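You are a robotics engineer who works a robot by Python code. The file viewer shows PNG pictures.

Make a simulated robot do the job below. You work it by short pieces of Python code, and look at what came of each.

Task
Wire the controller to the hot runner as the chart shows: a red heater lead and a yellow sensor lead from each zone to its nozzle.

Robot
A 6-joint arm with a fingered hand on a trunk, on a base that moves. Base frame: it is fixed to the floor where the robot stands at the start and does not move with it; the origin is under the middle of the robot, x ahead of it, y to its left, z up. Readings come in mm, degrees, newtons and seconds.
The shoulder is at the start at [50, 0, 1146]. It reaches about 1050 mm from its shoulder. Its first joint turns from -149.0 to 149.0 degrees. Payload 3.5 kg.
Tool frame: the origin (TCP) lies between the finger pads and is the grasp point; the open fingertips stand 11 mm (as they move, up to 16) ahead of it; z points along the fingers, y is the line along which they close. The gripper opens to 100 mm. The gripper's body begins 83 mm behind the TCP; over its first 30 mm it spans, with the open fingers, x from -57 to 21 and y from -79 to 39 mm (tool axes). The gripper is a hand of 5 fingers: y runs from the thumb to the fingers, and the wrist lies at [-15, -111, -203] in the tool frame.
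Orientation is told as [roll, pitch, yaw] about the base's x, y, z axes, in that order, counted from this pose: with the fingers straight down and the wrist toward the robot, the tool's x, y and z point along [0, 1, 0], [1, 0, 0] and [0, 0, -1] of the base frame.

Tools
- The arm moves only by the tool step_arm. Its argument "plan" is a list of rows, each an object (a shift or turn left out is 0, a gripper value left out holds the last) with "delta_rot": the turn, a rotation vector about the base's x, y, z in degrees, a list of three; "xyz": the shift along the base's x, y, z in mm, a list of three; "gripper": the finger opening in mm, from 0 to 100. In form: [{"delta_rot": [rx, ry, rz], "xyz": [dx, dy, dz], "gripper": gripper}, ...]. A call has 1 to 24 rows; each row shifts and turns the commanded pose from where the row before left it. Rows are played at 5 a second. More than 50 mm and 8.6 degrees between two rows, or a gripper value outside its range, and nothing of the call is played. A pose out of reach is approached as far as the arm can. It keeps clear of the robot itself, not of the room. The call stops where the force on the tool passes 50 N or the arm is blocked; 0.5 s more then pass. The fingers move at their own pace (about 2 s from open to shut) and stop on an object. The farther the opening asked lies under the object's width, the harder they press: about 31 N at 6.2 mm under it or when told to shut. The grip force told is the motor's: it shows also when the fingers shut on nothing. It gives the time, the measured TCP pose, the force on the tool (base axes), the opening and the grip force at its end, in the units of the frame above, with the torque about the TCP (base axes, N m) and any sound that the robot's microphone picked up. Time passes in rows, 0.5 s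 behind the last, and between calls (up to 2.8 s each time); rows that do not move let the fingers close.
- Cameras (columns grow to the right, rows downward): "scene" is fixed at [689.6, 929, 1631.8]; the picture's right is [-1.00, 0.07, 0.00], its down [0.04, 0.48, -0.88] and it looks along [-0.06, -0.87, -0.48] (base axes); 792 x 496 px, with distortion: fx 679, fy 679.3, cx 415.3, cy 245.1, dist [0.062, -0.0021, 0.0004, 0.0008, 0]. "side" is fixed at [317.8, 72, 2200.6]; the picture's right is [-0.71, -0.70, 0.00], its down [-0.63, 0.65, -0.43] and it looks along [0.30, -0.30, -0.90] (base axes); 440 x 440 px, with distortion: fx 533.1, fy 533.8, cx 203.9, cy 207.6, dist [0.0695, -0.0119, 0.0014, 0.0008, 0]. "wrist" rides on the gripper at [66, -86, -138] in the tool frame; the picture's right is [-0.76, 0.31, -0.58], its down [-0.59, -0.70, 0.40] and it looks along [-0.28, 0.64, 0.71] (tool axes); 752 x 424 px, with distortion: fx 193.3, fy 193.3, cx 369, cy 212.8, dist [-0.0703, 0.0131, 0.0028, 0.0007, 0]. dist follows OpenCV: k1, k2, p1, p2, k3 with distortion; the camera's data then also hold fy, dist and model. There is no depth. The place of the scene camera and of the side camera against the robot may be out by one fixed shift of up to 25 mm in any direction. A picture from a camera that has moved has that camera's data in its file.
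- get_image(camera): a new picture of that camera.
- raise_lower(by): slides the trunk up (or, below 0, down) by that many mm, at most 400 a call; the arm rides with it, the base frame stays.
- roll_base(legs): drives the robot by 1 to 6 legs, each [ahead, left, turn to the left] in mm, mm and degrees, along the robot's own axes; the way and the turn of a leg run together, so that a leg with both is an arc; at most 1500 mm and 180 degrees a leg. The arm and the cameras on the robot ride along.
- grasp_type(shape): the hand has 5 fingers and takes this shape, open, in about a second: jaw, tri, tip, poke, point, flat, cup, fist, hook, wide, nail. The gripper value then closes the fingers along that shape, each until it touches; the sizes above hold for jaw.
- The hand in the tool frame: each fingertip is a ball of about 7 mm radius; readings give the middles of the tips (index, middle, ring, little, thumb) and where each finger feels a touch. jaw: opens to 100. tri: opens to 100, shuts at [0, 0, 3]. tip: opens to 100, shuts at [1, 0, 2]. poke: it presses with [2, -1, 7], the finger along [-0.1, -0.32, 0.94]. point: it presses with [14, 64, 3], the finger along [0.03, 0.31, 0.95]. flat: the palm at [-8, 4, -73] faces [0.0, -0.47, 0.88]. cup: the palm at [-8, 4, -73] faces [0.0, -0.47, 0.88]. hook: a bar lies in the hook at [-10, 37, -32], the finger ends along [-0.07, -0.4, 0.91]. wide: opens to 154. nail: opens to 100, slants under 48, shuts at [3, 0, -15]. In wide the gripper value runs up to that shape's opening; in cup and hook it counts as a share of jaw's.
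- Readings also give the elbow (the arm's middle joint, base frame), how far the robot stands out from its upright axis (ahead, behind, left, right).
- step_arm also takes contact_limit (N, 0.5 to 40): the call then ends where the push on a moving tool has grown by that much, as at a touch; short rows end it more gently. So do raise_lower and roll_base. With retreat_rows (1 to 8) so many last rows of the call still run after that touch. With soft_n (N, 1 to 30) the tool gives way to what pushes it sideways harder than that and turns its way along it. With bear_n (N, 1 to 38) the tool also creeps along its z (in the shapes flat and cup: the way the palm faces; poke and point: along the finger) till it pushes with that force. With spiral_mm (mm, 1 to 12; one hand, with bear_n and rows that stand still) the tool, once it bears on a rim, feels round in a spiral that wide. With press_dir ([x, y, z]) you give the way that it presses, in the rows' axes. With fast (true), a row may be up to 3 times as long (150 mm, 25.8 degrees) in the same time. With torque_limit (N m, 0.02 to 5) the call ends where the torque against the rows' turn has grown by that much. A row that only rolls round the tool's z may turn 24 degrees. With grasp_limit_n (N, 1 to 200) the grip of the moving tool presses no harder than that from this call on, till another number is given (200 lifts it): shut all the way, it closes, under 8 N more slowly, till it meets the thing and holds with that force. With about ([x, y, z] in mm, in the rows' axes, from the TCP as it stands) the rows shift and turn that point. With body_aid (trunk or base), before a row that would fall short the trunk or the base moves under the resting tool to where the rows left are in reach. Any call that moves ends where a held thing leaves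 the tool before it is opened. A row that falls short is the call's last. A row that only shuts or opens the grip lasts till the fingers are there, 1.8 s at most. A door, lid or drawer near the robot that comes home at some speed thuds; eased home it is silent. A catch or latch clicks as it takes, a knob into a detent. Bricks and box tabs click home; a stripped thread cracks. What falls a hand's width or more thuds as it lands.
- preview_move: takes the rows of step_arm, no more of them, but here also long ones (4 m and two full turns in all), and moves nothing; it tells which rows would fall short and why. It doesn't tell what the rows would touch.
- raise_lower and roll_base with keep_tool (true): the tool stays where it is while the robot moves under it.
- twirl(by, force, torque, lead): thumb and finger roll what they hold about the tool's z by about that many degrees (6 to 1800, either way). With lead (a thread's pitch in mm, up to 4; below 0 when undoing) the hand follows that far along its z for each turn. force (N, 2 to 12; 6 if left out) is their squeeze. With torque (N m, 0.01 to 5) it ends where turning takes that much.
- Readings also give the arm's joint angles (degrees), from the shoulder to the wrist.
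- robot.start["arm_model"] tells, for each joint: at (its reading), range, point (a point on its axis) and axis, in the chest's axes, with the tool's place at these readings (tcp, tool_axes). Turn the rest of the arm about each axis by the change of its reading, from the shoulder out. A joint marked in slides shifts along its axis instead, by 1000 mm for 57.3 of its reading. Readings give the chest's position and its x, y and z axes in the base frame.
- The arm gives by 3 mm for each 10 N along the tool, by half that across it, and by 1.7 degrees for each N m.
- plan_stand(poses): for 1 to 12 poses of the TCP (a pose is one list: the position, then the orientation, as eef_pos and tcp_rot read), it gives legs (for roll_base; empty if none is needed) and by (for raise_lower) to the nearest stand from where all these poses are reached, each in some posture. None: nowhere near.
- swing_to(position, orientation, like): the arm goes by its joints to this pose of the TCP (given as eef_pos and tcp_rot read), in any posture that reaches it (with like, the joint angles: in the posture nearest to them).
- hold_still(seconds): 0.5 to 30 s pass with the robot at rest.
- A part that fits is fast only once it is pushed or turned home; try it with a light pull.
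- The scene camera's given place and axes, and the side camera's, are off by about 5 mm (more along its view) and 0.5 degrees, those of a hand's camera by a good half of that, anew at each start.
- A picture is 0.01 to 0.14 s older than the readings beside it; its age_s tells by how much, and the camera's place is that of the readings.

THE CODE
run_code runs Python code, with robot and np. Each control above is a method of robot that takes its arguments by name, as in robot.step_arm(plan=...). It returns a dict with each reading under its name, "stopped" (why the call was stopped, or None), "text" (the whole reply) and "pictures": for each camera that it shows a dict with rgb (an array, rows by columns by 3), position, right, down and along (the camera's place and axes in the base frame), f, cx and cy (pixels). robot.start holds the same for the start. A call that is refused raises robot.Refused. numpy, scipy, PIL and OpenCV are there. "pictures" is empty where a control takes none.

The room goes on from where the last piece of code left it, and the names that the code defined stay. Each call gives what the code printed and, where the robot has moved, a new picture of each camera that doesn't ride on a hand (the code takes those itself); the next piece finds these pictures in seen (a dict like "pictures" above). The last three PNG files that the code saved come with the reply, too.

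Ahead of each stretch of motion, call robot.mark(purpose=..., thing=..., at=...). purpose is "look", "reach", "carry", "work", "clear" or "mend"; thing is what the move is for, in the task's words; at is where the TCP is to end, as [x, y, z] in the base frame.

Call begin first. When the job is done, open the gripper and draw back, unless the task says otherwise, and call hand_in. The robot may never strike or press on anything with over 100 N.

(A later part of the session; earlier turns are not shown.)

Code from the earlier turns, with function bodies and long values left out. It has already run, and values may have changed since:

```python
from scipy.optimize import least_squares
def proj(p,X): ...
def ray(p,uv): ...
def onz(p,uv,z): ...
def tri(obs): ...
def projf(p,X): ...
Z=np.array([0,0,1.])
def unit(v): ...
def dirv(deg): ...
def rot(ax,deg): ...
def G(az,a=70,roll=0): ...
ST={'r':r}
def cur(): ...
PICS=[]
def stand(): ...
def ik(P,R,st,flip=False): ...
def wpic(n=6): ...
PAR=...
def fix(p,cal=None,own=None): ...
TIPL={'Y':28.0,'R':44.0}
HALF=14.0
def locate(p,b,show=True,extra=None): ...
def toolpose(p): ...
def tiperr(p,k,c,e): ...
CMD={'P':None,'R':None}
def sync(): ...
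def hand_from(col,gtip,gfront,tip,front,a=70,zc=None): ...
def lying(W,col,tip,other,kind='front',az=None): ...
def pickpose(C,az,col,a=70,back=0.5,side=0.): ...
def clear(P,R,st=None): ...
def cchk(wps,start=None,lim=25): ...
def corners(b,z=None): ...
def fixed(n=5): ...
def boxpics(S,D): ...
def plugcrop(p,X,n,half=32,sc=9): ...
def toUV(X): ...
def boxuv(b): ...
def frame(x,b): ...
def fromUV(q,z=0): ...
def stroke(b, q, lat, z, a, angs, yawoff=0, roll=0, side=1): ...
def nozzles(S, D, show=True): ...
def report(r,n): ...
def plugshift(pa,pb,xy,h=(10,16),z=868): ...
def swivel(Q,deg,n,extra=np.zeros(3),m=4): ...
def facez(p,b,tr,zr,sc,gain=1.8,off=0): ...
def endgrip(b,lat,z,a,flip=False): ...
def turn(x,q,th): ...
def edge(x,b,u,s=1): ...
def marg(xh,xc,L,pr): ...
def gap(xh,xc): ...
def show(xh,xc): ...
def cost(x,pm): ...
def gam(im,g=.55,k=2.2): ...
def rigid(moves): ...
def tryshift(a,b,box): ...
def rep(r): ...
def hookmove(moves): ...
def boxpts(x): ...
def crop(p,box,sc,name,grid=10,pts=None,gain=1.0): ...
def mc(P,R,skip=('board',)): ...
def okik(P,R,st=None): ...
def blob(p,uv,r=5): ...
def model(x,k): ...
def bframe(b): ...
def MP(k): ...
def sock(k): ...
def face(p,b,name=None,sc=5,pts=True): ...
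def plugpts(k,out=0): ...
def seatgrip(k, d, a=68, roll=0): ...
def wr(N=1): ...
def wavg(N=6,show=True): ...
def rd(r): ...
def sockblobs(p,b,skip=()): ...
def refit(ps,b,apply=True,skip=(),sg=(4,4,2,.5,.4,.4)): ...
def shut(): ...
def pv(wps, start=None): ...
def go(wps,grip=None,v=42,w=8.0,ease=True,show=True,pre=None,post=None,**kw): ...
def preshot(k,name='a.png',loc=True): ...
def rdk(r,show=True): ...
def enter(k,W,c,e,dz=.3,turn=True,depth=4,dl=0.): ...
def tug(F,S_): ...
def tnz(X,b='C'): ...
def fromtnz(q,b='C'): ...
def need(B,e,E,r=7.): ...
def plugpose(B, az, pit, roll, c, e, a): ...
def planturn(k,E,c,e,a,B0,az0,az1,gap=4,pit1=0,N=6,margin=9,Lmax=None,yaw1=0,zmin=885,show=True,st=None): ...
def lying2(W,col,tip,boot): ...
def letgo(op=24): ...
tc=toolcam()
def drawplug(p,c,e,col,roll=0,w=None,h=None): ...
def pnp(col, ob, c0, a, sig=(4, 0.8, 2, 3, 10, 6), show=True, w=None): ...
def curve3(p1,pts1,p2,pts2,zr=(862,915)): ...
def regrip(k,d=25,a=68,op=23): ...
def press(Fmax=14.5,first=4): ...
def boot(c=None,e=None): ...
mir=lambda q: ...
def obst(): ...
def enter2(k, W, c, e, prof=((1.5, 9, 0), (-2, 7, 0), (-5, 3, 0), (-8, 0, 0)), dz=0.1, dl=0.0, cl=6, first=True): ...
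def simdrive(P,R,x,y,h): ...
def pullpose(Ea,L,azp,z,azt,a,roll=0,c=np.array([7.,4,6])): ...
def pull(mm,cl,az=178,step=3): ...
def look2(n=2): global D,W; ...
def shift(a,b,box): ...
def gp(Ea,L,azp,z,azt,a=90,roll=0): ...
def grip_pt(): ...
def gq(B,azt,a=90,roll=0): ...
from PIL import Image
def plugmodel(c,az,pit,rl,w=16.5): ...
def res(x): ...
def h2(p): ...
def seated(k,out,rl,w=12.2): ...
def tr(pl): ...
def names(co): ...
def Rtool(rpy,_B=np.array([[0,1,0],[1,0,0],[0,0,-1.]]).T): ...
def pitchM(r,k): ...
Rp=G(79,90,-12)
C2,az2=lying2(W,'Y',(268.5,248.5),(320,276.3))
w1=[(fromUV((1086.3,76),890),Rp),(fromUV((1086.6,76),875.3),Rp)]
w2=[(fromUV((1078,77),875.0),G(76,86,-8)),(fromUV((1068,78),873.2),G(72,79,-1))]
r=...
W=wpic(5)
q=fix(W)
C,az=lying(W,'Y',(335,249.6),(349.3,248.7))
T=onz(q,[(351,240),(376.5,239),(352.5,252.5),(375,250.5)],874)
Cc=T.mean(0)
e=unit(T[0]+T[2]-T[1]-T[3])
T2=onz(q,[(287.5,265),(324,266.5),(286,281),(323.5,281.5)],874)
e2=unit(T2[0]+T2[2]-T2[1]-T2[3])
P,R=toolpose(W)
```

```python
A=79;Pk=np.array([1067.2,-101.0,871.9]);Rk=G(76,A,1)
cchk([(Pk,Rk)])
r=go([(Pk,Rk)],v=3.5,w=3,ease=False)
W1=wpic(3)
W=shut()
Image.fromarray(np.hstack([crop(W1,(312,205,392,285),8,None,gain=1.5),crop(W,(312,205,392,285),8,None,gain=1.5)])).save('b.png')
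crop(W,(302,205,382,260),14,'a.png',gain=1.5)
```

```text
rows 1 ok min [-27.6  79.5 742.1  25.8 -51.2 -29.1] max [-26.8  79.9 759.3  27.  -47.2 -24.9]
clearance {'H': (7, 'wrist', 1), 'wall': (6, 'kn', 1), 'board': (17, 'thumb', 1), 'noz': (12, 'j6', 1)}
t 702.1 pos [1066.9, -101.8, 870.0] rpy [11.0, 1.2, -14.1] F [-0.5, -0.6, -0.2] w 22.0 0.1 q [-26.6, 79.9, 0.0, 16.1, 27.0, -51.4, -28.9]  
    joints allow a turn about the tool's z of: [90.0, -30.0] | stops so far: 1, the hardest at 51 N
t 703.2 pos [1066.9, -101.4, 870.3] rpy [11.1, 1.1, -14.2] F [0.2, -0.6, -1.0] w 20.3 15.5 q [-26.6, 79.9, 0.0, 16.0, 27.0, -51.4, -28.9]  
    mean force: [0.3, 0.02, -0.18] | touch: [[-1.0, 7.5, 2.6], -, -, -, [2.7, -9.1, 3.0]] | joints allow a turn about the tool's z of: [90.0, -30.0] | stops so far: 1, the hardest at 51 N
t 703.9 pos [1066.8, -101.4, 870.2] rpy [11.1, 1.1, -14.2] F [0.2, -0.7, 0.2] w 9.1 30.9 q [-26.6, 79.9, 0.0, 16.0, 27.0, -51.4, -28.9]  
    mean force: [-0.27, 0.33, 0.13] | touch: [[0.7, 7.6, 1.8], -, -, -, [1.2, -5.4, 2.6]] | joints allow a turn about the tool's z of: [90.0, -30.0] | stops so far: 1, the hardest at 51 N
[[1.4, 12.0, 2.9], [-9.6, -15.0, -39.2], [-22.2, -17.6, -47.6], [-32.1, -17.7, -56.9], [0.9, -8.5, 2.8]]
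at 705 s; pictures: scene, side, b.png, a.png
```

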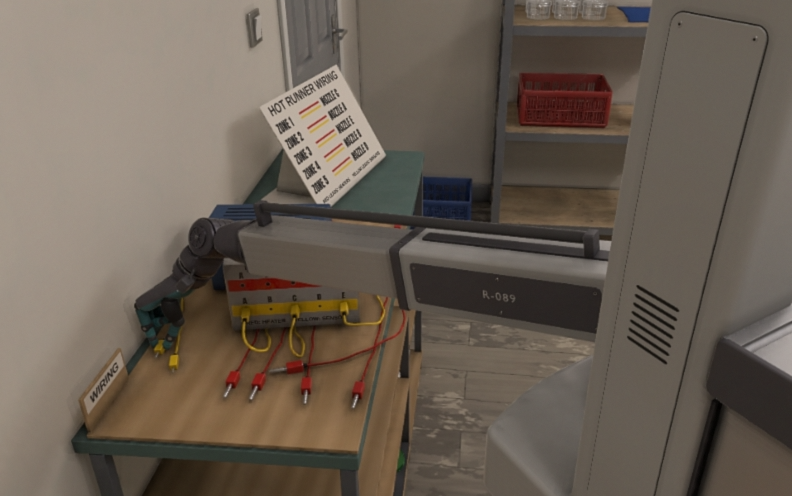

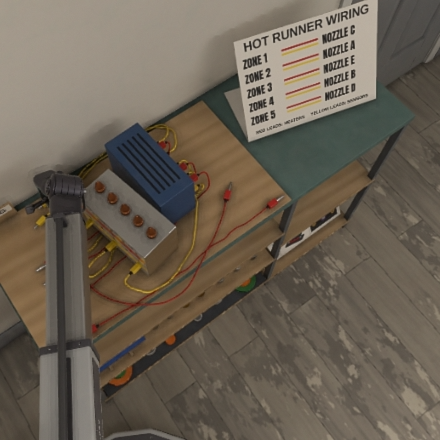

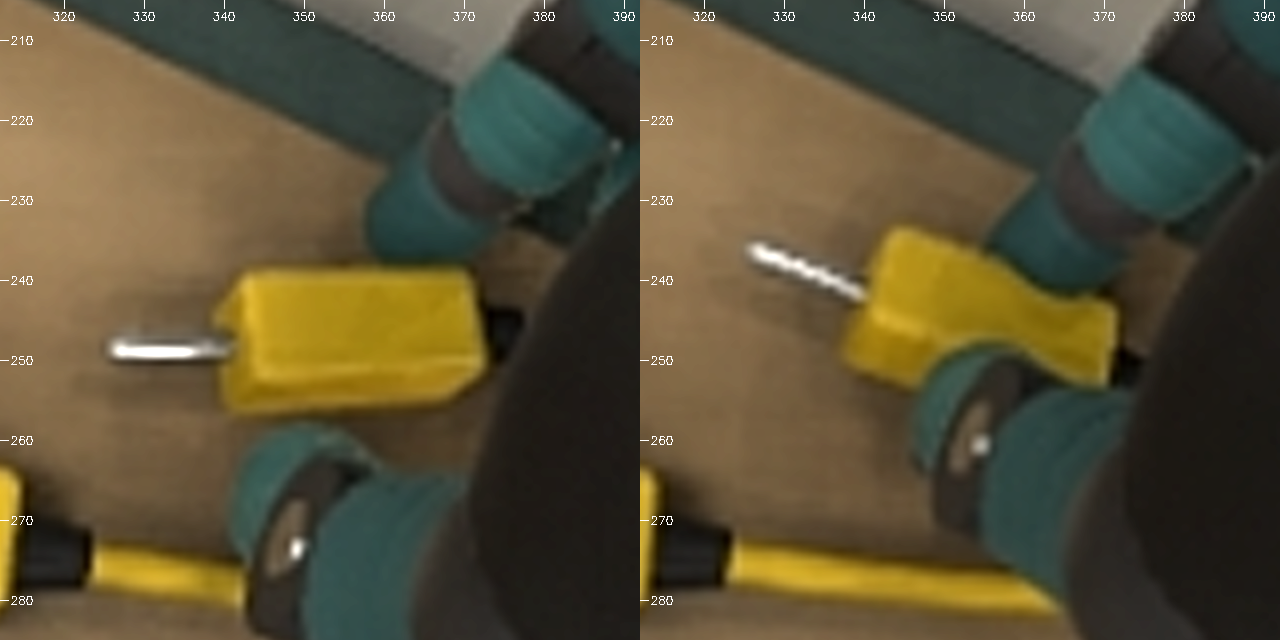

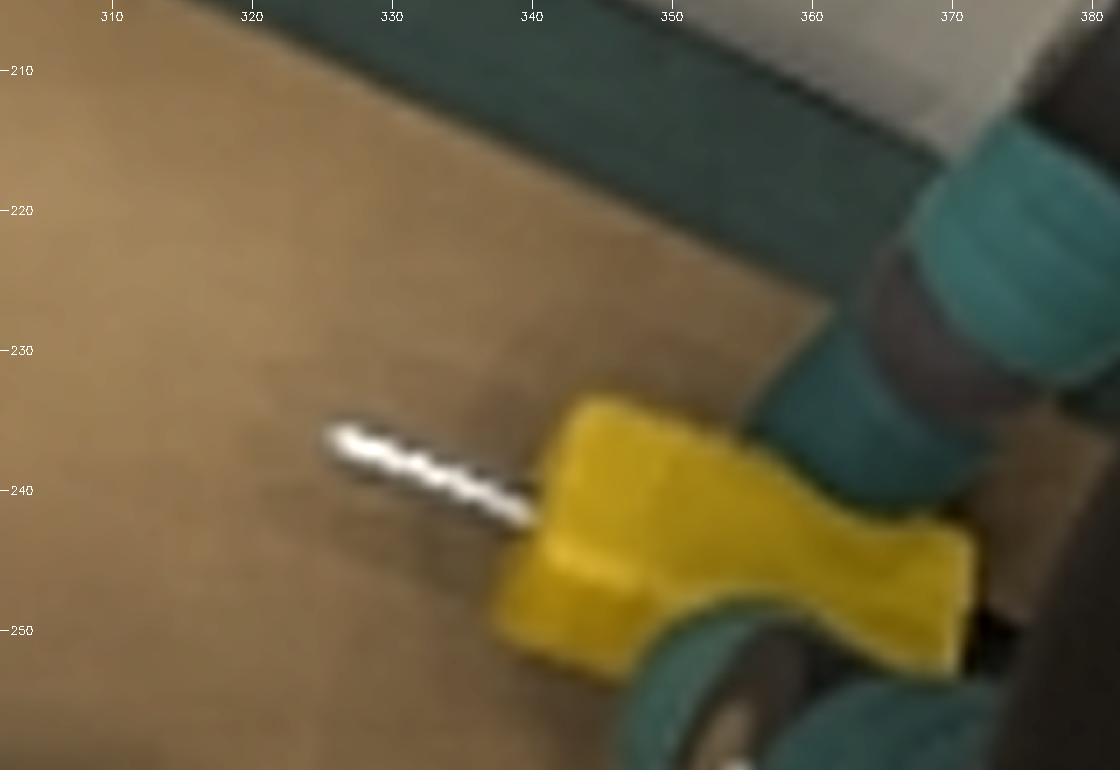

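```python
GT,GF=(324.9,235.6),(340.0,241.7)
HC,HE=hand_from('Y',GT,GF,GT,GF,A)
c2,e2,rl=pnp('Y',{0:(343.3,233),2:(340,244),3:(337.1,249.7),4:(371.8,243.3),6:(370.3,253.2),8:GT},HC,A)
print(HE,e2)
k='H_Y1';E=np.array([1020,-289,862.]);Bb=boot();print(tnz(Bb,'H'))
w=planturn(k,E,HC,HE,A,Bb,76,PAR['Ha']-180,gap=5.5,N=6,Lmax=330,zmin=905,margin=12)
cchk(w[1:])
```

```text
c0 [ 3.2 -0.6  4.2] len 14.2 finger mid y 1.75
fwd,lat,up,yaw,pitch [ 0.2 -0.7 -0.1 -5.7 -0.7] res [ 0.5 -0.4 -0.7  0.3] c [ 2.7 -0.4  5.9] tip [30.  -3.1 11.6]
fwd,lat,up,yaw,pitch,roll [ 0.   1.1  0.5 -5.6 -7.   6.6] sd [0.3 0.6 1.1 1.4 2.4 2.8] res [ 0.7 -2.1 -0.8 -1.  -1.6  2.2  1.2 -1.1 -0.5  2.2  0.5  0.4] c [2.9 0.7 5.4] tip [29.4 -2.  14. ]
[ 1.  -0.1  0.2] [ 0.9 -0.1  0.3]
[-233.6   18.   865.1]
az   76 boot [-234.   18.  865.] pit 0 roll 0 need 175 board -4 [-27.  79. 751.  25. -48. -23.]
az   53 boot [-207.   23.  903.] pit -3 roll -0 need 179 H 28 [-31.  82. 704.  -1. -44.  15.]
az   29 boot [-180.   30.  905.] pit -2 roll -1 need 187 H 17 [-34.  82. 683. -23. -48.  52.]
az    6 boot [-154.   40.  905.] pit -0 roll -3 need 201 H 12 [-37.  81. 677. -38. -58.  82.]
az  -18 boot [-132.   46.  905.] pit 1 roll -3 need 216 H 12 [-39.  81. 696. -42. -73. 104.]
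az  -41 boot [-108.   53.  908.] pit 2 roll -2 need 235 H_Y0 11 [-39.  82. 718. -40. -88. 122.]
az  -64 boot [-49.  60. 912.] pit 3 roll 0 need 271 H_Y0 11 [-36.  83. 703. -35. -99. 138.]
az  -88 boot [-45.  56. 908.] pit 0 roll 0 need 265 H 5 [ -33.   83.  751.  -26. -112.  155.]
rows 23 ok min [ -39.1   79.8  677.   -42.2 -111.8  -29. ] max [-26.8  82.8 759.6  27.  -43.8 154.9]
clearance {'H': (4, 'kn', 9), 'noz': (11, 'j6', 0), 'wall': (6, 'kn', 0), 'board': (15, 'thumb', 0), 'H_Y0': (5, 'thumb', 23), 'H_Y2': (18, 'pip', 23)}
at 705 s; pictures: none, as the robot has not moved
```

```python
def bw(lst,b='H'):
    return [plugpose(fromtnz(q_,b),az_,pit,rl_,HC,HE,A)[:2] for q_,az_,pit,rl_ in lst]
HE=unit(HE+np.array([0,0.012,0]))
azs=PAR['Ha']-180;X,n=sock(k);zz=X[2]
w=bw([((-230,32,893),72,0,0),((-212,60,920),48,0,0),((-178,88,935),18,0,0),((-132,102,942),-14,0,0),((-86,98,942),-46,0,0),((-54,80,926),-74,0,0),((-45.3,56.5,zz+0.5),azs,0,0)])
ok=cchk(w)
robot.mark(purpose='carry',thing='yellow sensor plug of zone 4 to nozzle B',at=w[-1][0].tolist())
if ok:
    r=go(w)
    W=preshot(k)
    crop(W,(302,205,382,260),14,'b.png',gain=1.7,pts=np.vstack([projf(tc,drawplug(None,HC,HE,'Y'))[8:10],proj(fix(W),sock(k)[0])]))
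    tiperr(W,k,HC,HE)
```

```text
rows 23 ok min [ -42.2   79.8  659.4  -38.7 -111.6  -29. ] max [-26.8  85.  759.6  27.  -44.3 154.3]
clearance {'H': (6, 'wrist', 0), 'noz': (11, 'j6', 0), 'wall': (6, 'kn', 0), 'board': (15, 'thumb', 0), 'H_Y0': (5, 'thumb', 23), 'H_Y2': (19, 'pip', 23)}
t 709.7 pos [875.8, -107.5, 913.7] rpy [11.6, 0.0, 177.3] F [0.9, 0.0, 0.3] w 6.9 30.8 q [-32.8, 82.9, 0.0, 15.5, -26.2, -111.5, 153.9]  
    touch: [[1.3, 7.6, 2.7], -, -, -, [-1.7, -4.9, 2.2]] | joints allow a turn about the tool's z of: [20.0, -320.0] | stops so far: 1, the hardest at 51 N
own [0.18, 0.03, 0.0, 0.09, 0.0, 0.04] corr 0.50
[[2.5, 11.7, 2.6], [-8.1, -14.7, -48.3], [-22.7, -20.7, -55.0], [-31.7, -17.5, -62.3], [-2.9, -8.4, 1.5]]
H_Y1 tip: right -1.57 up 0.84 gap 4.24 | axis right -0.4 up -0.1 deg
at 711 s; pictures: scene, side, a.png, b.png
```

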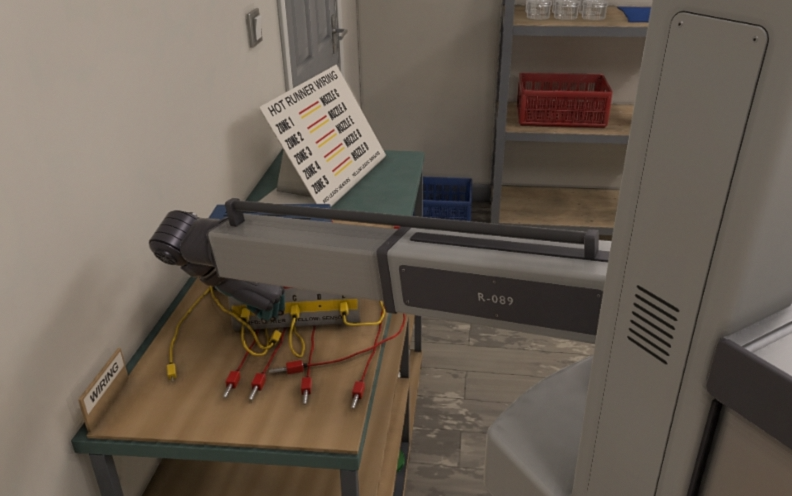

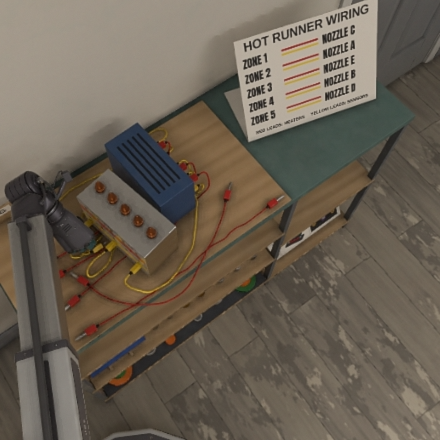

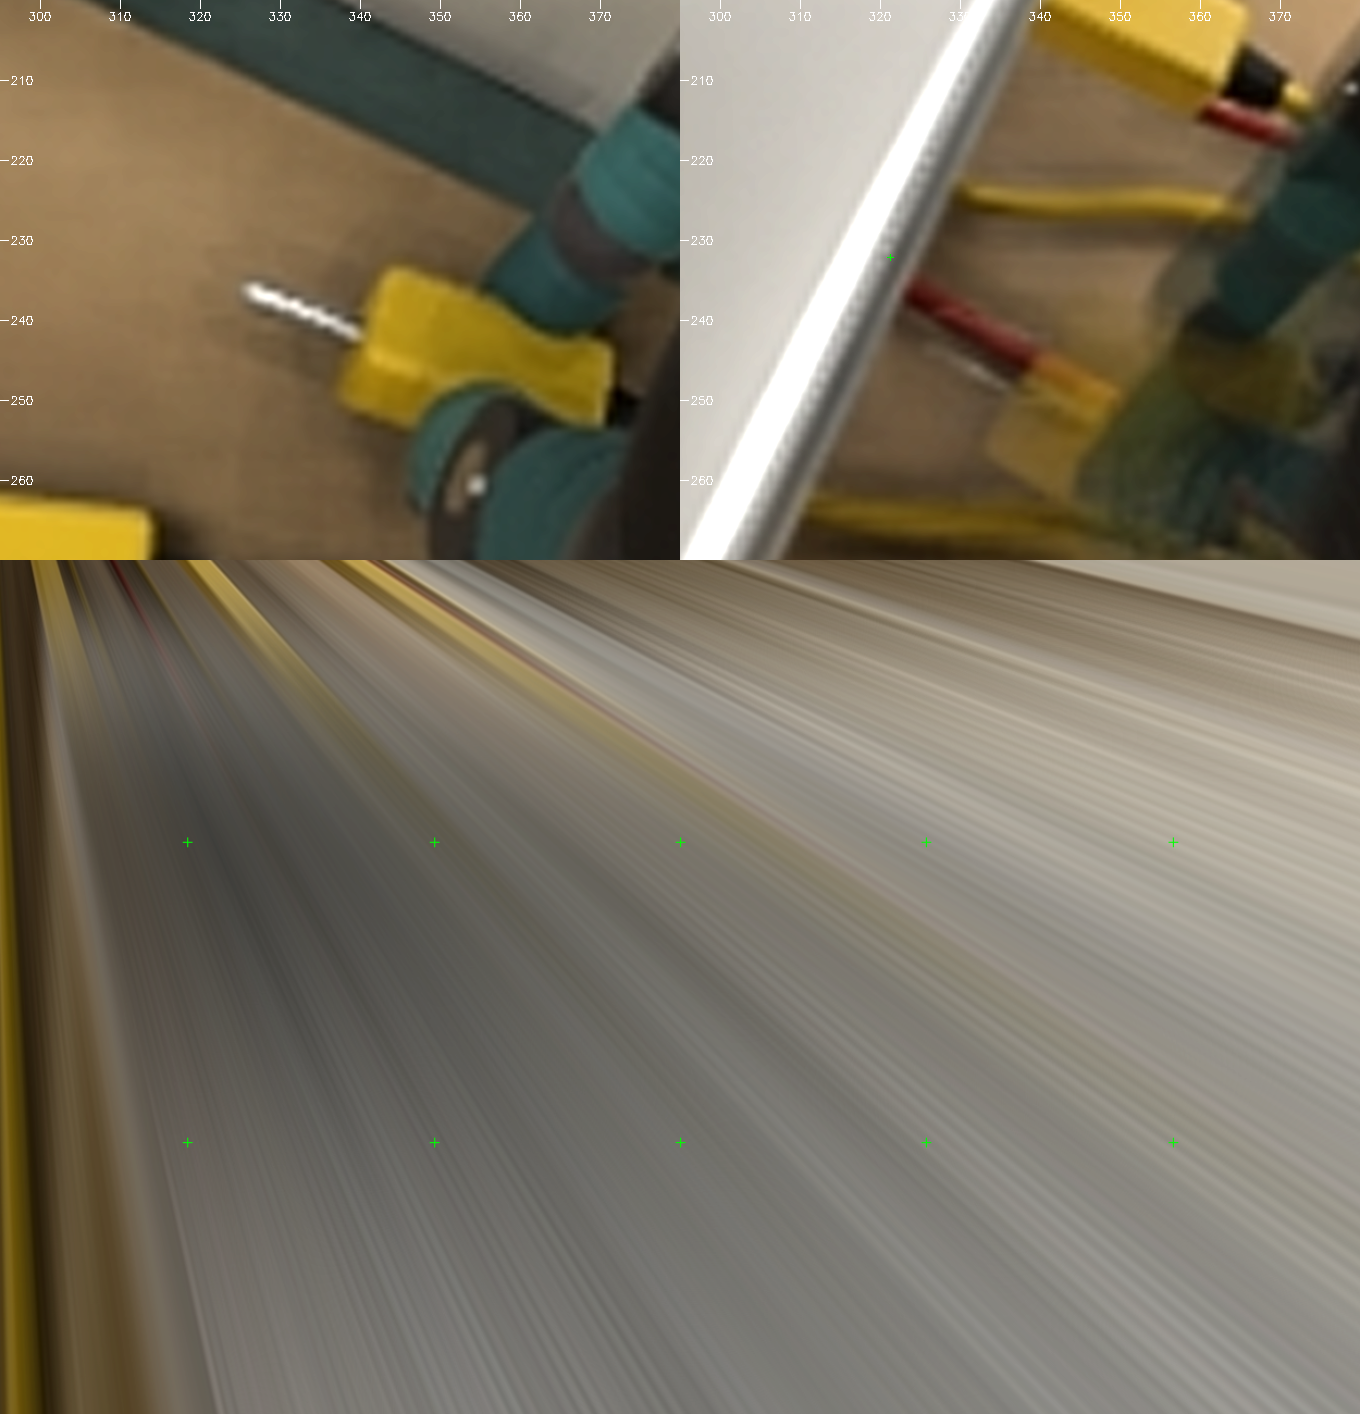

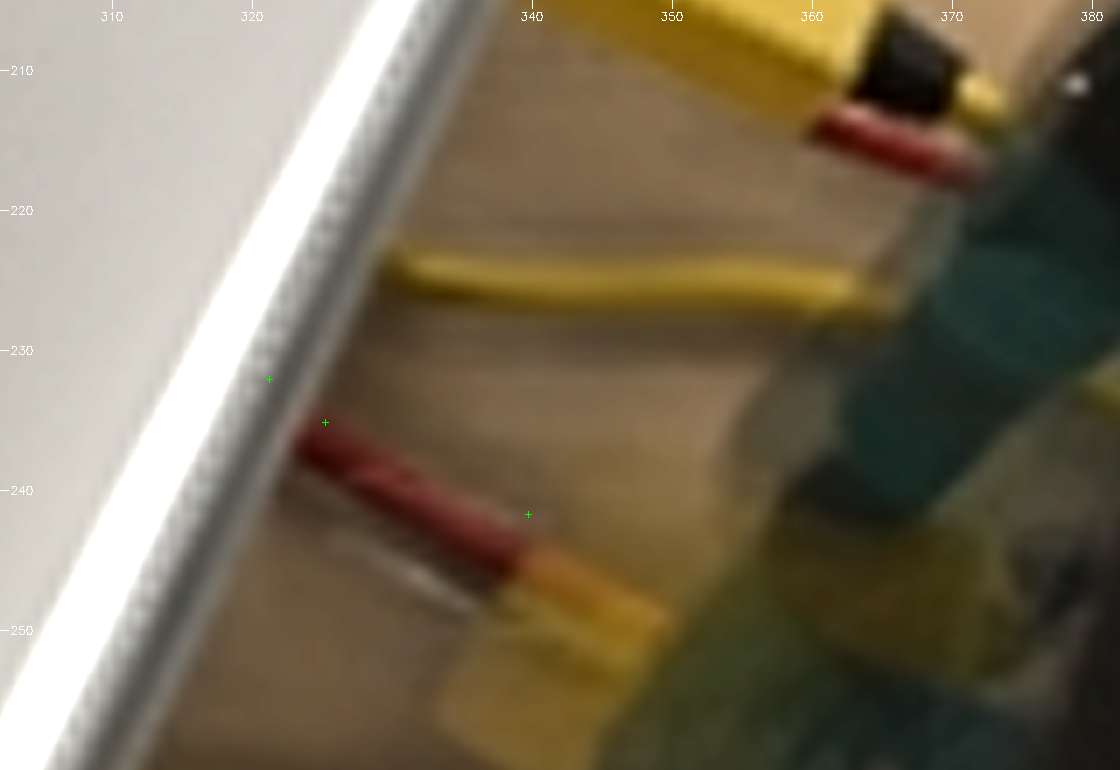

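```python
W=wpic(4);S,D=fixed(4)
Image.fromarray(np.clip(W['rgb']*1.5,0,255).astype('uint8')).resize((1504,848),Image.LANCZOS).save('c.png')
crop(S,(150,270,400,420),5,'b.png',gain=1.4)
crop(D,(20,190,180,340),7,'a.png',gain=1.3)
```

```text
at 711 s; pictures: c.png, b.png, a.png
```

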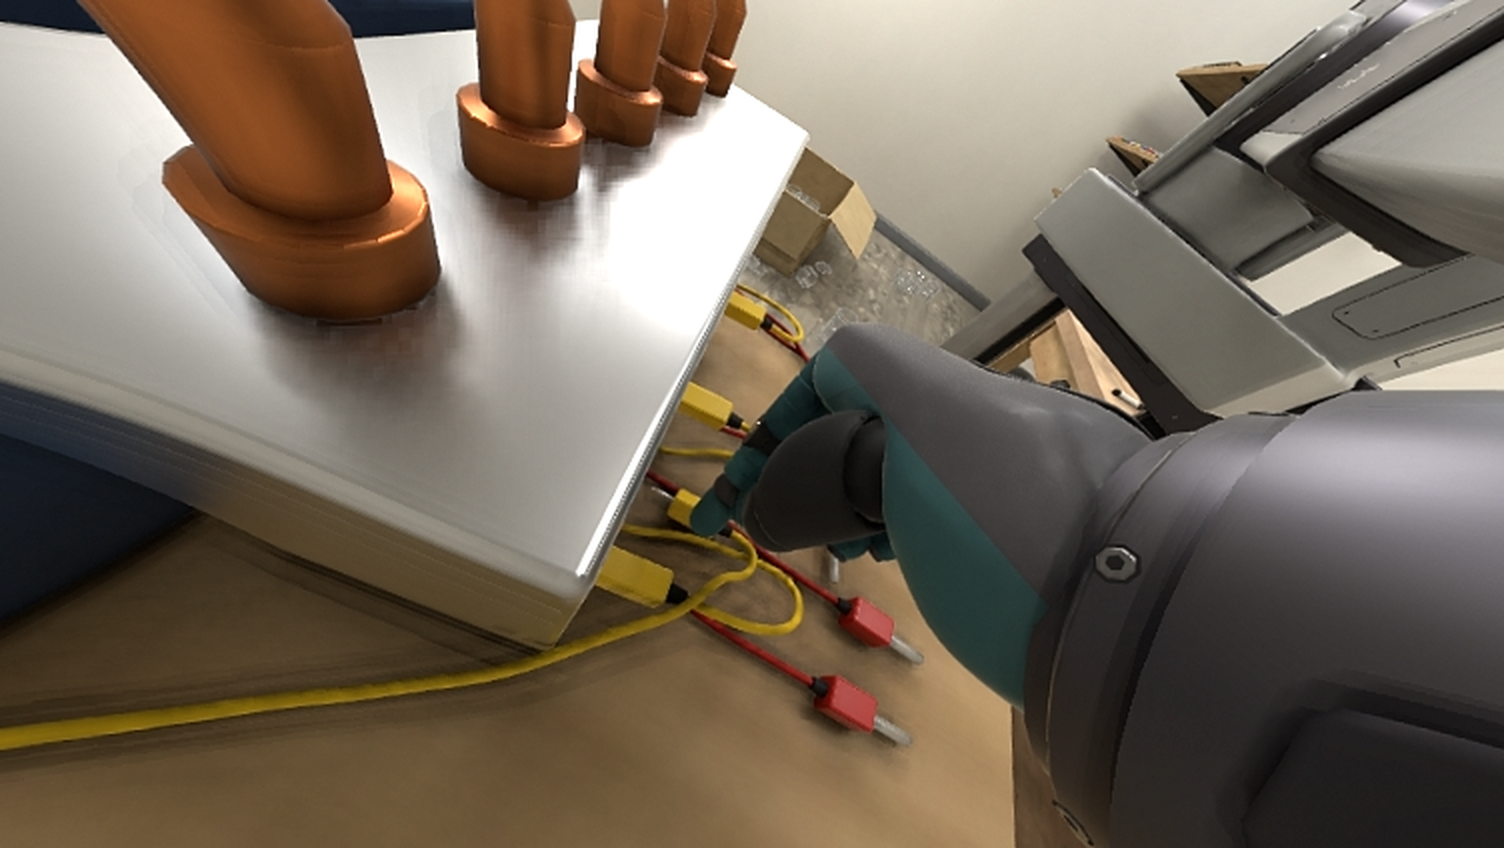

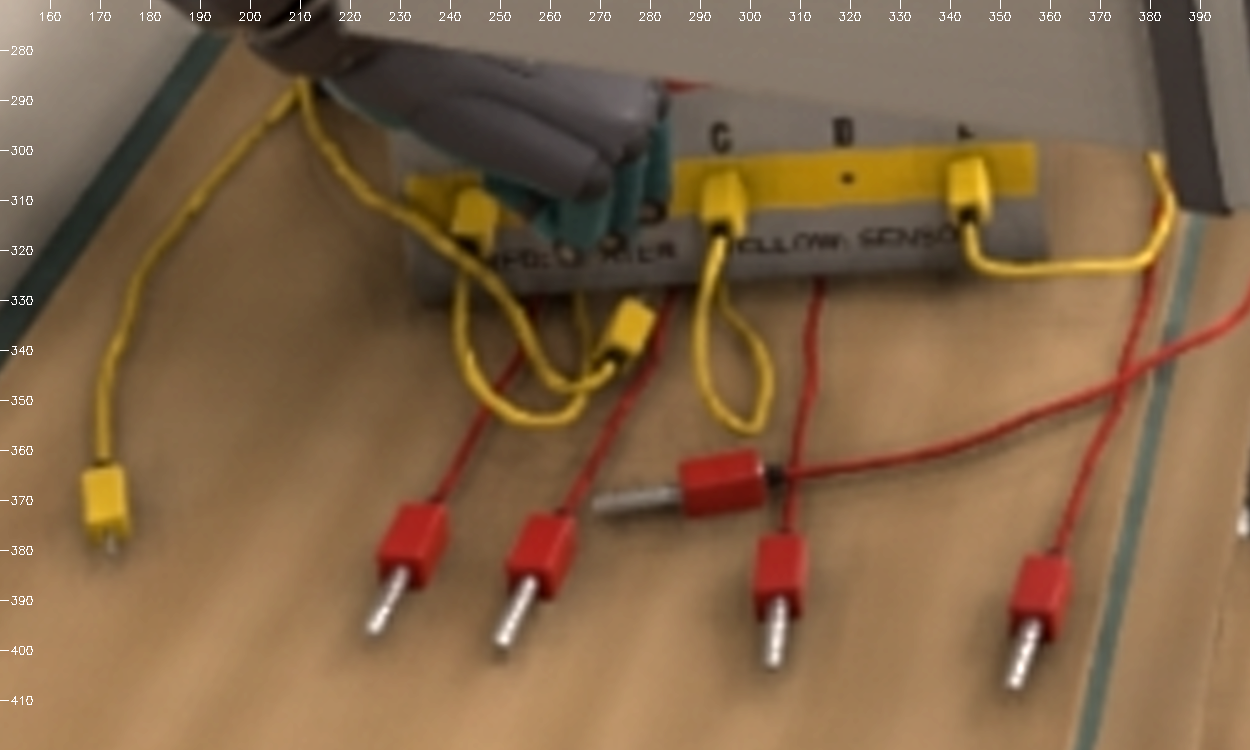

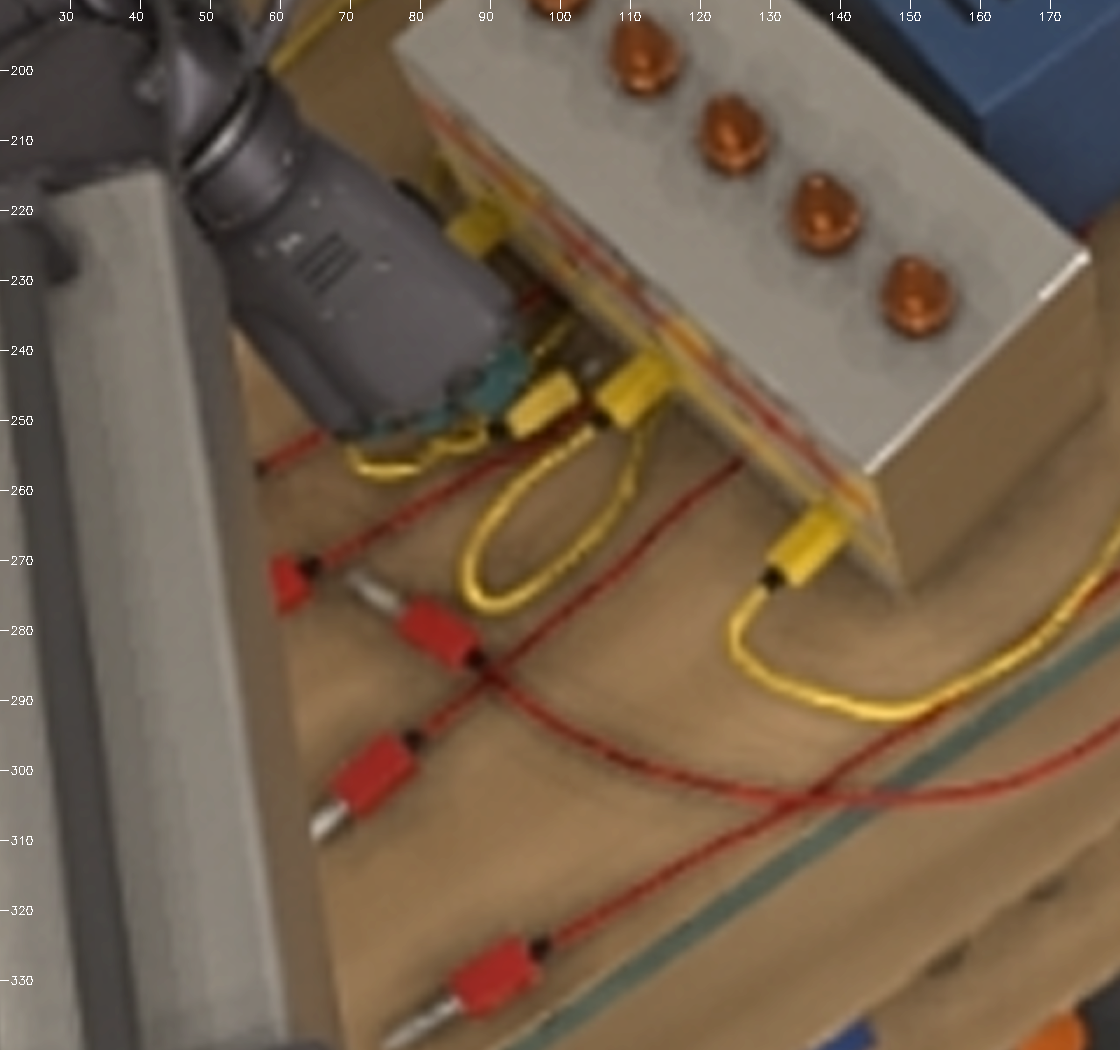

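```python
q=fix(W);Sq=fix(S);Dq=fix(D)
crop(W,(305,215,405,300),11,'a.png',gain=1.8)
print('tip',tri([(q,(325.3,243.7)),(Dq,(104.7,241.5))]),'boot',tri([(Sq,(272.3,342.5)),(Dq,(90,252.2)),(q,(363.5,266.5))]))
for z_ in (866,): print(onz(q,[(325.3,243.7),(363.5,266.5)],z_),[tnz(p,'H').round(1) for p in onz(q,[(325.3,243.7),(363.5,266.5)],z_)])
print('R2 lead',[tnz(p,'H').round(1) for p in onz(q,[(324,237),(338,244.5),(370,266),(385,279)],861.5)])
print('Y3 low',[tnz(p,'H').round(1) for p in onz(q,[(314,264),(335,266.5),(360,274),(380,282)],861.5)])
print('Y4 low',[tnz(p,'H').round(1) for p in onz(q,[(331,224),(350,225.5),(365,226)],861.5)])
```

```text
tip (array([ 865.6, -134.3,  868.5]), [1.3251298802424558, 1.3251298802425067]) boot (array([869.7, -87.1, 871.6]), [1.5559912307978285, 1.5356202006862327, 1.4386584694661346])
[[ 864.1 -135.5  866. ]
 [ 868.6  -86.2  866. ]] [array([-33.3,   9.9, 866. ]), array([-39.6,  58.9, 866. ])]
R2 lead [array([-24.2,   5.7, 861.5]), array([-25.5,  23.7, 861.5]), array([-33.8,  67.8, 861.5]), array([-41.2,  89.6, 861.5])]
Y3 low [array([-57.2,   8. , 861.5]), array([-50.8,  29.5, 861.5]), array([-47.4,  58.8, 861.5]), array([-46.9,  84.3, 861.5])]
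Y4 low [array([ -4.6,   6.7, 861.5]), array([  5.2,  28.9, 861.5]), array([ 14.5,  47.4, 861.5])]
at 711 s; pictures: a.png
```

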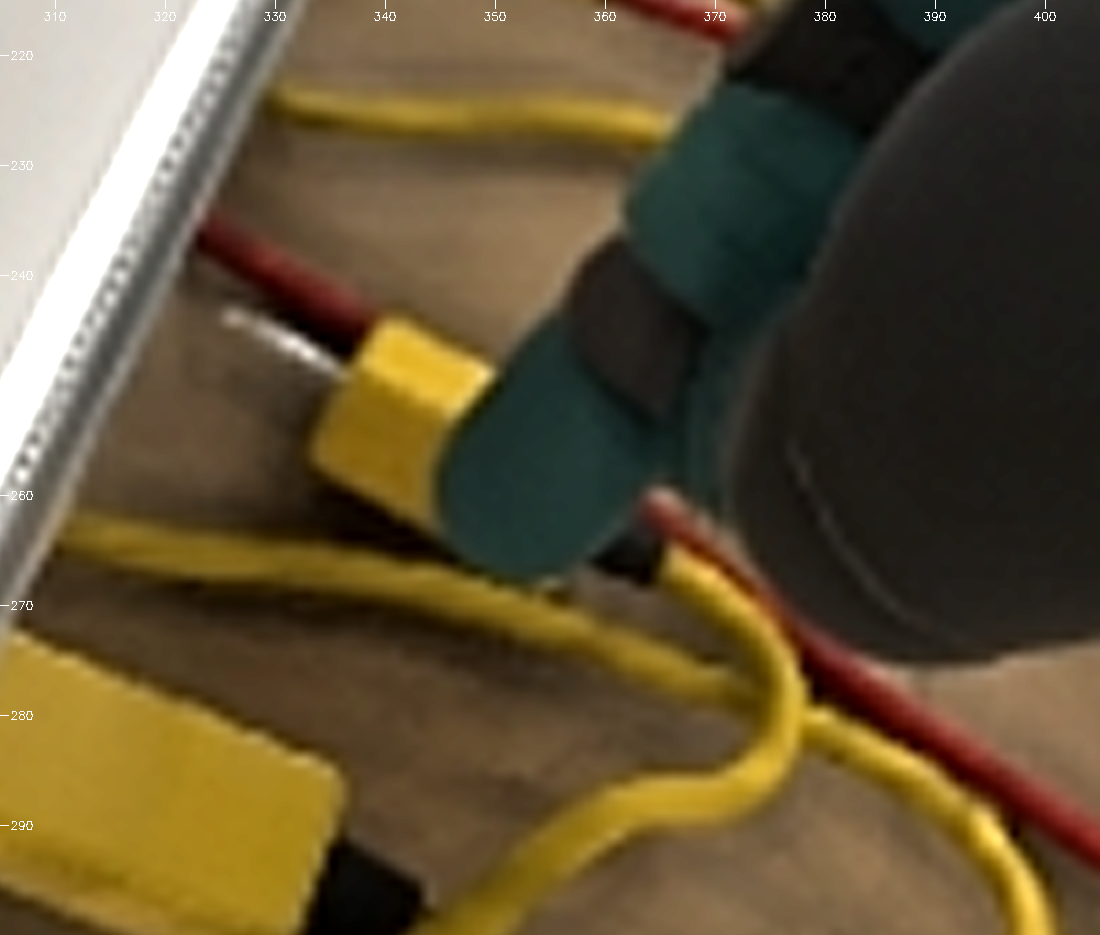

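```python
sync()
C=fromtnz((-37.6,37.8,867.5),'H');az=-95.5
for a_ in (56,62,68,74):
  for rl in (0,6,12):
    for az_ in (-95.5,-90):
      R_=G(az_,a_,rl);P_=C-dirv(az)*3.5-R_@np.array([.6,0.5,2.8]);P_[2]=872
      print(a_,rl,az_,ik(P_,R_,stand()).round(),{kk:(round(v[0]),v[1]) for kk,v in clear(P_,R_).items() if v[0]<20})
```

```text
56 0 -95.5 [ -38.   77.  735.  -40. -105.  172.] {'H_Y2': (9, 'pip'), 'H_Y0': (8, 'thumb'), 'board': (13, 'pip')}
56 0 -90 [ -38.   76.  720.  -42. -102.  169.] {'H_Y2': (6, 'pip'), 'H_Y0': (12, 'thumb'), 'board': (13, 'pip')}
56 6 -95.5 [ -37.   77.  716.  -37. -101.  175.] {'H_Y2': (10, 'pip'), 'H_Y0': (11, 'thumb'), 'board': (11, 'pip')}
56 6 -90 [-38.  77. 702. -39. -97. 171.] {'H_Y2': (7, 'pip'), 'H_Y0': (13, 'thumb'), 'board': (11, 'pip')}
56 12 -95.5 [-37.  77. 697. -35. -96. 177.] {'H_Y2': (11, 'pip'), 'H_Y0': (12, 'thumb'), 'board': (8, 'pip')}
56 12 -90 [-37.  77. 684. -37. -93. 173.] {'H_Y2': (7, 'pip'), 'H_Y0': (14, 'thumb'), 'board': (8, 'pip')}
62 0 -95.5 [ -37.   78.  738.  -35. -106.  168.] {'H_Y2': (6, 'pip'), 'H_Y0': (5, 'thumb'), 'board': (15, 'thumb')}
62 0 -90 [ -37.   77.  724.  -37. -103.  165.] {'H_Y2': (3, 'pip'), 'H_Y0': (9, 'thumb'), 'board': (15, 'thumb')}
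62 6 -95.5 [ -36.   78.  718.  -33. -101.  171.] {'H_Y2': (6, 'pip'), 'H_Y0': (8, 'thumb'), 'board': (16, 'pip')}
62 6 -90 [-36.  78. 705. -35. -98. 166.] {'H_Y2': (3, 'pip'), 'H_Y0': (11, 'thumb'), 'board': (16, 'pip')}
62 12 -95.5 [-35.  78. 698. -31. -96. 173.] {'H_Y2': (7, 'pip'), 'H_Y0': (11, 'thumb'), 'board': (13, 'pip')}
62 12 -90 [-36.  78. 686. -32. -94. 168.] {'H_Y2': (4, 'pip'), 'H_Y0': (13, 'thumb'), 'board': (13, 'pip')}
68 0 -95.5 [ -35.   78.  742.  -31. -107.  165.] {'H': (15, 'cam'), 'H_Y2': (2, 'pip'), 'H_Y0': (1, 'thumb'), 'board': (16, 'thumb')}
68 0 -90 [ -36.   78.  730.  -33. -104.  160.] {'H_Y2': (0, 'pip'), 'H_Y0': (5, 'thumb'), 'board': (16, 'thumb')}
68 6 -95.5 [ -35.   79.  722.  -29. -102.  166.] {'H_Y2': (3, 'pip'), 'H_Y0': (5, 'thumb'), 'board': (18, 'thumb')}
68 6 -90 [ -35.   79.  710.  -31. -100.  162.] {'H_Y2': (0, 'pip'), 'H_Y0': (8, 'thumb'), 'board': (18, 'thumb')}
68 12 -95.5 [-34.  79. 701. -26. -97. 168.] {'H_Y2': (4, 'pip'), 'H_Y0': (9, 'thumb'), 'board': (17, 'pip')}
68 12 -90 [-34.  79. 691. -28. -95. 163.] {'H_Y2': (1, 'pip'), 'H_Y0': (11, 'thumb'), 'board': (17, 'pip')}
74 0 -95.5 [ -34.   79.  748.  -27. -109.  161.] {'H': (5, 'cam'), 'H_Y2': (-1, 'pip'), 'H_Y0': (-2, 'thumb'), 'board': (16, 'thumb')}
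74 0 -90 [ -34.   79.  737.  -30. -106.  156.] {'H': (9, 'cam'), 'H_Y2': (-4, 'pip'), 'H_Y0': (1, 'thumb'), 'board': (16, 'thumb')}
74 6 -95.5 [ -33.   80.  727.  -25. -104.  162.] {'H': (13, 'cam'), 'H_Y2': (-1, 'pip'), 'H_Y0': (3, 'thumb'), 'board': (19, 'thumb')}
74 6 -90 [ -33.   80.  717.  -27. -101.  157.] {'H': (15, 'cam'), 'H_Y2': (-4, 'pip'), 'H_Y0': (5, 'thumb'), 'board': (19, 'thumb')}
74 12 -95.5 [-32.  80. 706. -22. -99. 163.] {'H_Y2': (0, 'pip'), 'H_Y0': (8, 'thumb')}
74 12 -90 [-33.  80. 697. -24. -96. 158.] {'H_Y2': (-3, 'pip'), 'H_Y0': (9, 'thumb')}
at 711 s; pictures: none, as the robot has not moved
```

```python
A=63;Rk=G(-93,A,5);Pk=C-dirv(az)*3.5-Rk@np.array([.6,0.,2.8]);Pk[2]=871.5
Ph=Pk-Rk[:,2]*16
w=[(CMD['P']+np.array([-3,10,-6.]),G(-93,69,3)),(Ph,Rk)]
ok=cchk(w)
robot.mark(purpose='mend',thing='yellow sensor plug of zone 4, slipped onto the board',at=Pk.tolist())
r=go(w,grip=21,v=9,w=5,ease=False,post=[{}])
W=wpic(5);q=fix(W);print(r['fingertips'])
crop(W,(302,205,402,295),11,'a.png',gain=1.9,pts=proj(q,[C+dirv(az)*28,C+dirv(az)*14]))
```

```text
rows 4 ok min [ -36.6   79.1  709.3  -33.5 -111.6  154.1] max [ -32.9   82.8  750.3  -26.2 -102.1  167.5]
clearance {'H_Y2': (11, 'pip', 3), 'H_Y0': (4, 'thumb', 0)}
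t 712.4 pos [865.4, -93.2, 888.8] rpy [27.4, 4.8, 177.3] F [0.1, 0.3, 0.6] w 19.0 0.0 q [-36.6, 79.1, 0.0, 13.0, -33.9, -102.1, 167.4]  
    joints allow a turn about the tool's z of: [0.0, -150.0] | stops so far: 1, the hardest at 51 N
[[-0.2, 17.6, 3.9], [-9.1, -12.0, -32.9], [-22.2, -16.9, -40.8], [-32.5, -16.5, -49.5], [0.2, -17.7, 2.7]]
at 712 s; pictures: scene, side, a.png
```

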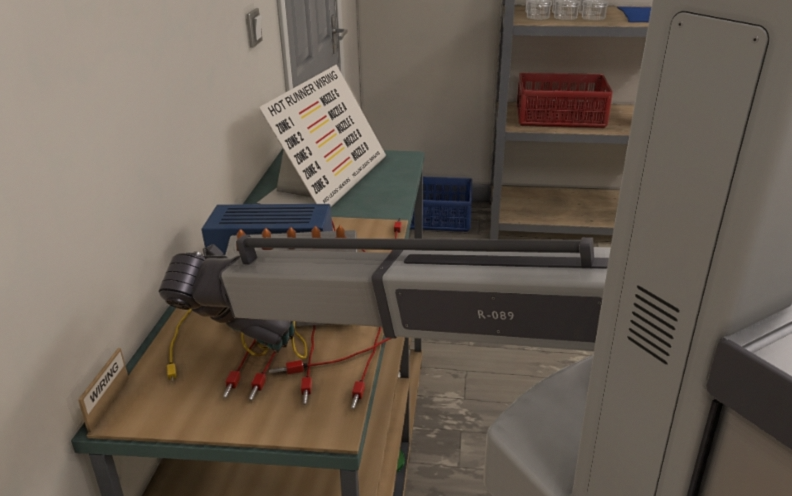

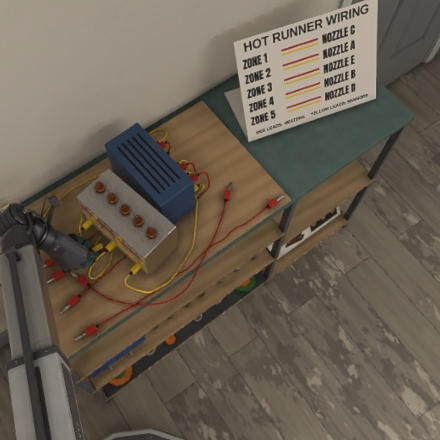

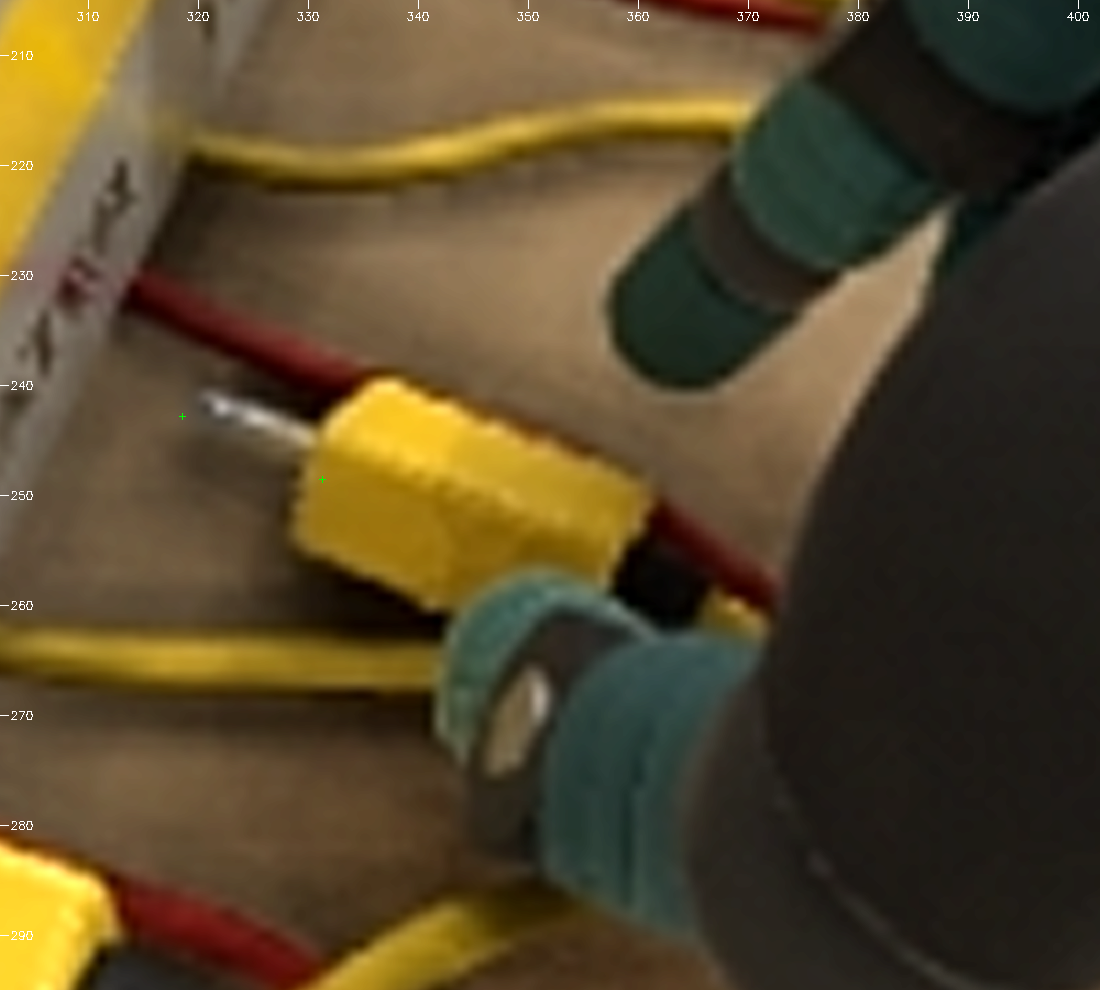

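```python
Wprev=PICS[-2];qp=fix(Wprev)
def pm(x,col='Y',w=12.2):
    c=x[:3];az_,pit,rl=x[3:6];e=dirv(az_)*np.cos(np.radians(pit))+Z*np.sin(np.radians(pit));y=np.cross(dirv(az_),Z);up=np.cross(y,e);M=rot(e,rl);y,up=M@y,M@up
    return np.array([c+e*HALF*i+y*w/2*j+up*w/2*l for i in (1,-1) for j in (1,-1) for l in (1,-1)]+[c+e*TIPL[col],c+e*14,c-e*22.5])
def fitplug(obs,x0,col='Y',w=12.2):
    so=least_squares(lambda x:np.concatenate([proj(q_,pm(x,col,w))[i]-np.array(p) for q_,ob in obs for i,p in ob.items()]),x0)
    sd=np.sqrt(np.diag(np.linalg.inv(so.jac.T@so.jac)))*.6;print(so.x,'sd',sd,'res',so.fun);return so.x
x=fitplug([(q,{0:(337,239.2),2:(331,245),3:(328.3,254.7),4:(361.5,250),6:(357,256.5),8:(319.7,241.3),10:(366,259.5)}),(qp,{0:(340.3,243.8),2:(336.7,248.3),3:(333.2,257),8:(325,243.5),10:(364.7,266)}),(Sq,{10:(272.3,342.5)})],np.r_[C,az,0,20])
print(tnz(x[:3],'H'),'toolpose-reading',toolpose(W)[0]-cur()[0])
W['own']=None;locate(W,'H')
```

```text
[ 865.6 -107.5  867.8  -97.3   -8.6   30.7] sd [0.4 0.2 0.8 0.8 1.3 2.3] res [-1.   0.4 -1.2  0.1 -0.   0.8 -0.  -0.4 -0.5 -0.5  0.4  1.1  0.   1.8  0.5 -1.1  0.5 -0.8 -0.3 -0.8  0.9 -0.2  1.3 -0.7  0.2  1.5]
[-35.9  37.7 867.8] toolpose-reading [-0.7 -1.3 -1.3]
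own [2.13, -0.23, 0.28, -0.06, -0.14, 0.07] corr 0.88
at 712 s; pictures: none, as the robot has not moved
```

```python
Cf=x[:3].copy();ef=dirv(x[3])*np.cos(np.radians(x[4]))+Z*np.sin(np.radians(x[4]))
W['own']=None;Pt,Rt=toolpose(W)
Rk=G(-96,67,8);Pk=Cf-ef*3.2+Z*0.6-Rk@np.array([.6,0.3,2.9])+(cur()[0]-Pt);print(Pk,CMD['P']-cur()[0])
sync();cchk([(Pk,Rk)])
r=go([(Pk,Rk)],v=6,w=4,ease=False)
W1=wpic(2)
W=shut()
Image.fromarray(np.hstack([crop(W1,(312,205,392,285),8,None,gain=1.9),crop(W,(312,205,392,285),8,None,gain=1.9)])).save('b.png')
crop(W,(302,205,382,260),14,'a.png',gain=1.9)
```

```text
[ 866.9 -101.4  872.7] [ 0.8 -0.9 -1.9]
rows 1 ok min [ -36.8   79.   706.7  -33.9 -102.3  167.4] max [ -34.6   79.2  714.   -28.6 -100.8  167.9]
clearance {'H_Y2': (5, 'pip', 1), 'H_Y0': (8, 'thumb', 1), 'board': (19, 'pip', 1)}
t 713.7 pos [867.0, -100.3, 872.4] rpy [22.6, 7.9, 173.8] F [-0.3, 0.4, 4.0] w 19.1 0.0 q [-34.4, 79.0, 0.0, 13.5, -28.3, -100.9, 167.8]  
    touch: [[-5.0, 21.1, 9.2], -, -, -, -] | joints allow a turn about the tool's z of: [0.0, -150.0] | stops so far: 1, the hardest at 51 N
t 715.3 pos [867.3, -100.4, 872.0] rpy [22.6, 7.9, 173.8] F [0.4, -0.4, 2.7] w 15.3 30.8 q [-34.4, 79.0, 0.0, 13.5, -28.3, -100.9, 167.8]  
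    mean force: [0.21, 0.06, 2.0] | touch: [[1.2, 8.8, 2.5], -, -, -, [-0.3, -3.8, 1.0]] | joints allow a turn about the tool's z of: [0.0, -150.0] | stops so far: 1, the hardest at 51 N
[[1.3, 13.1, 4.0], [-9.2, -14.5, -37.3], [-22.6, -18.8, -47.0], [-30.8, -17.4, -56.7], [0.2, -7.5, 1.6]]
at 715 s; pictures: scene, side, b.png, a.png
```

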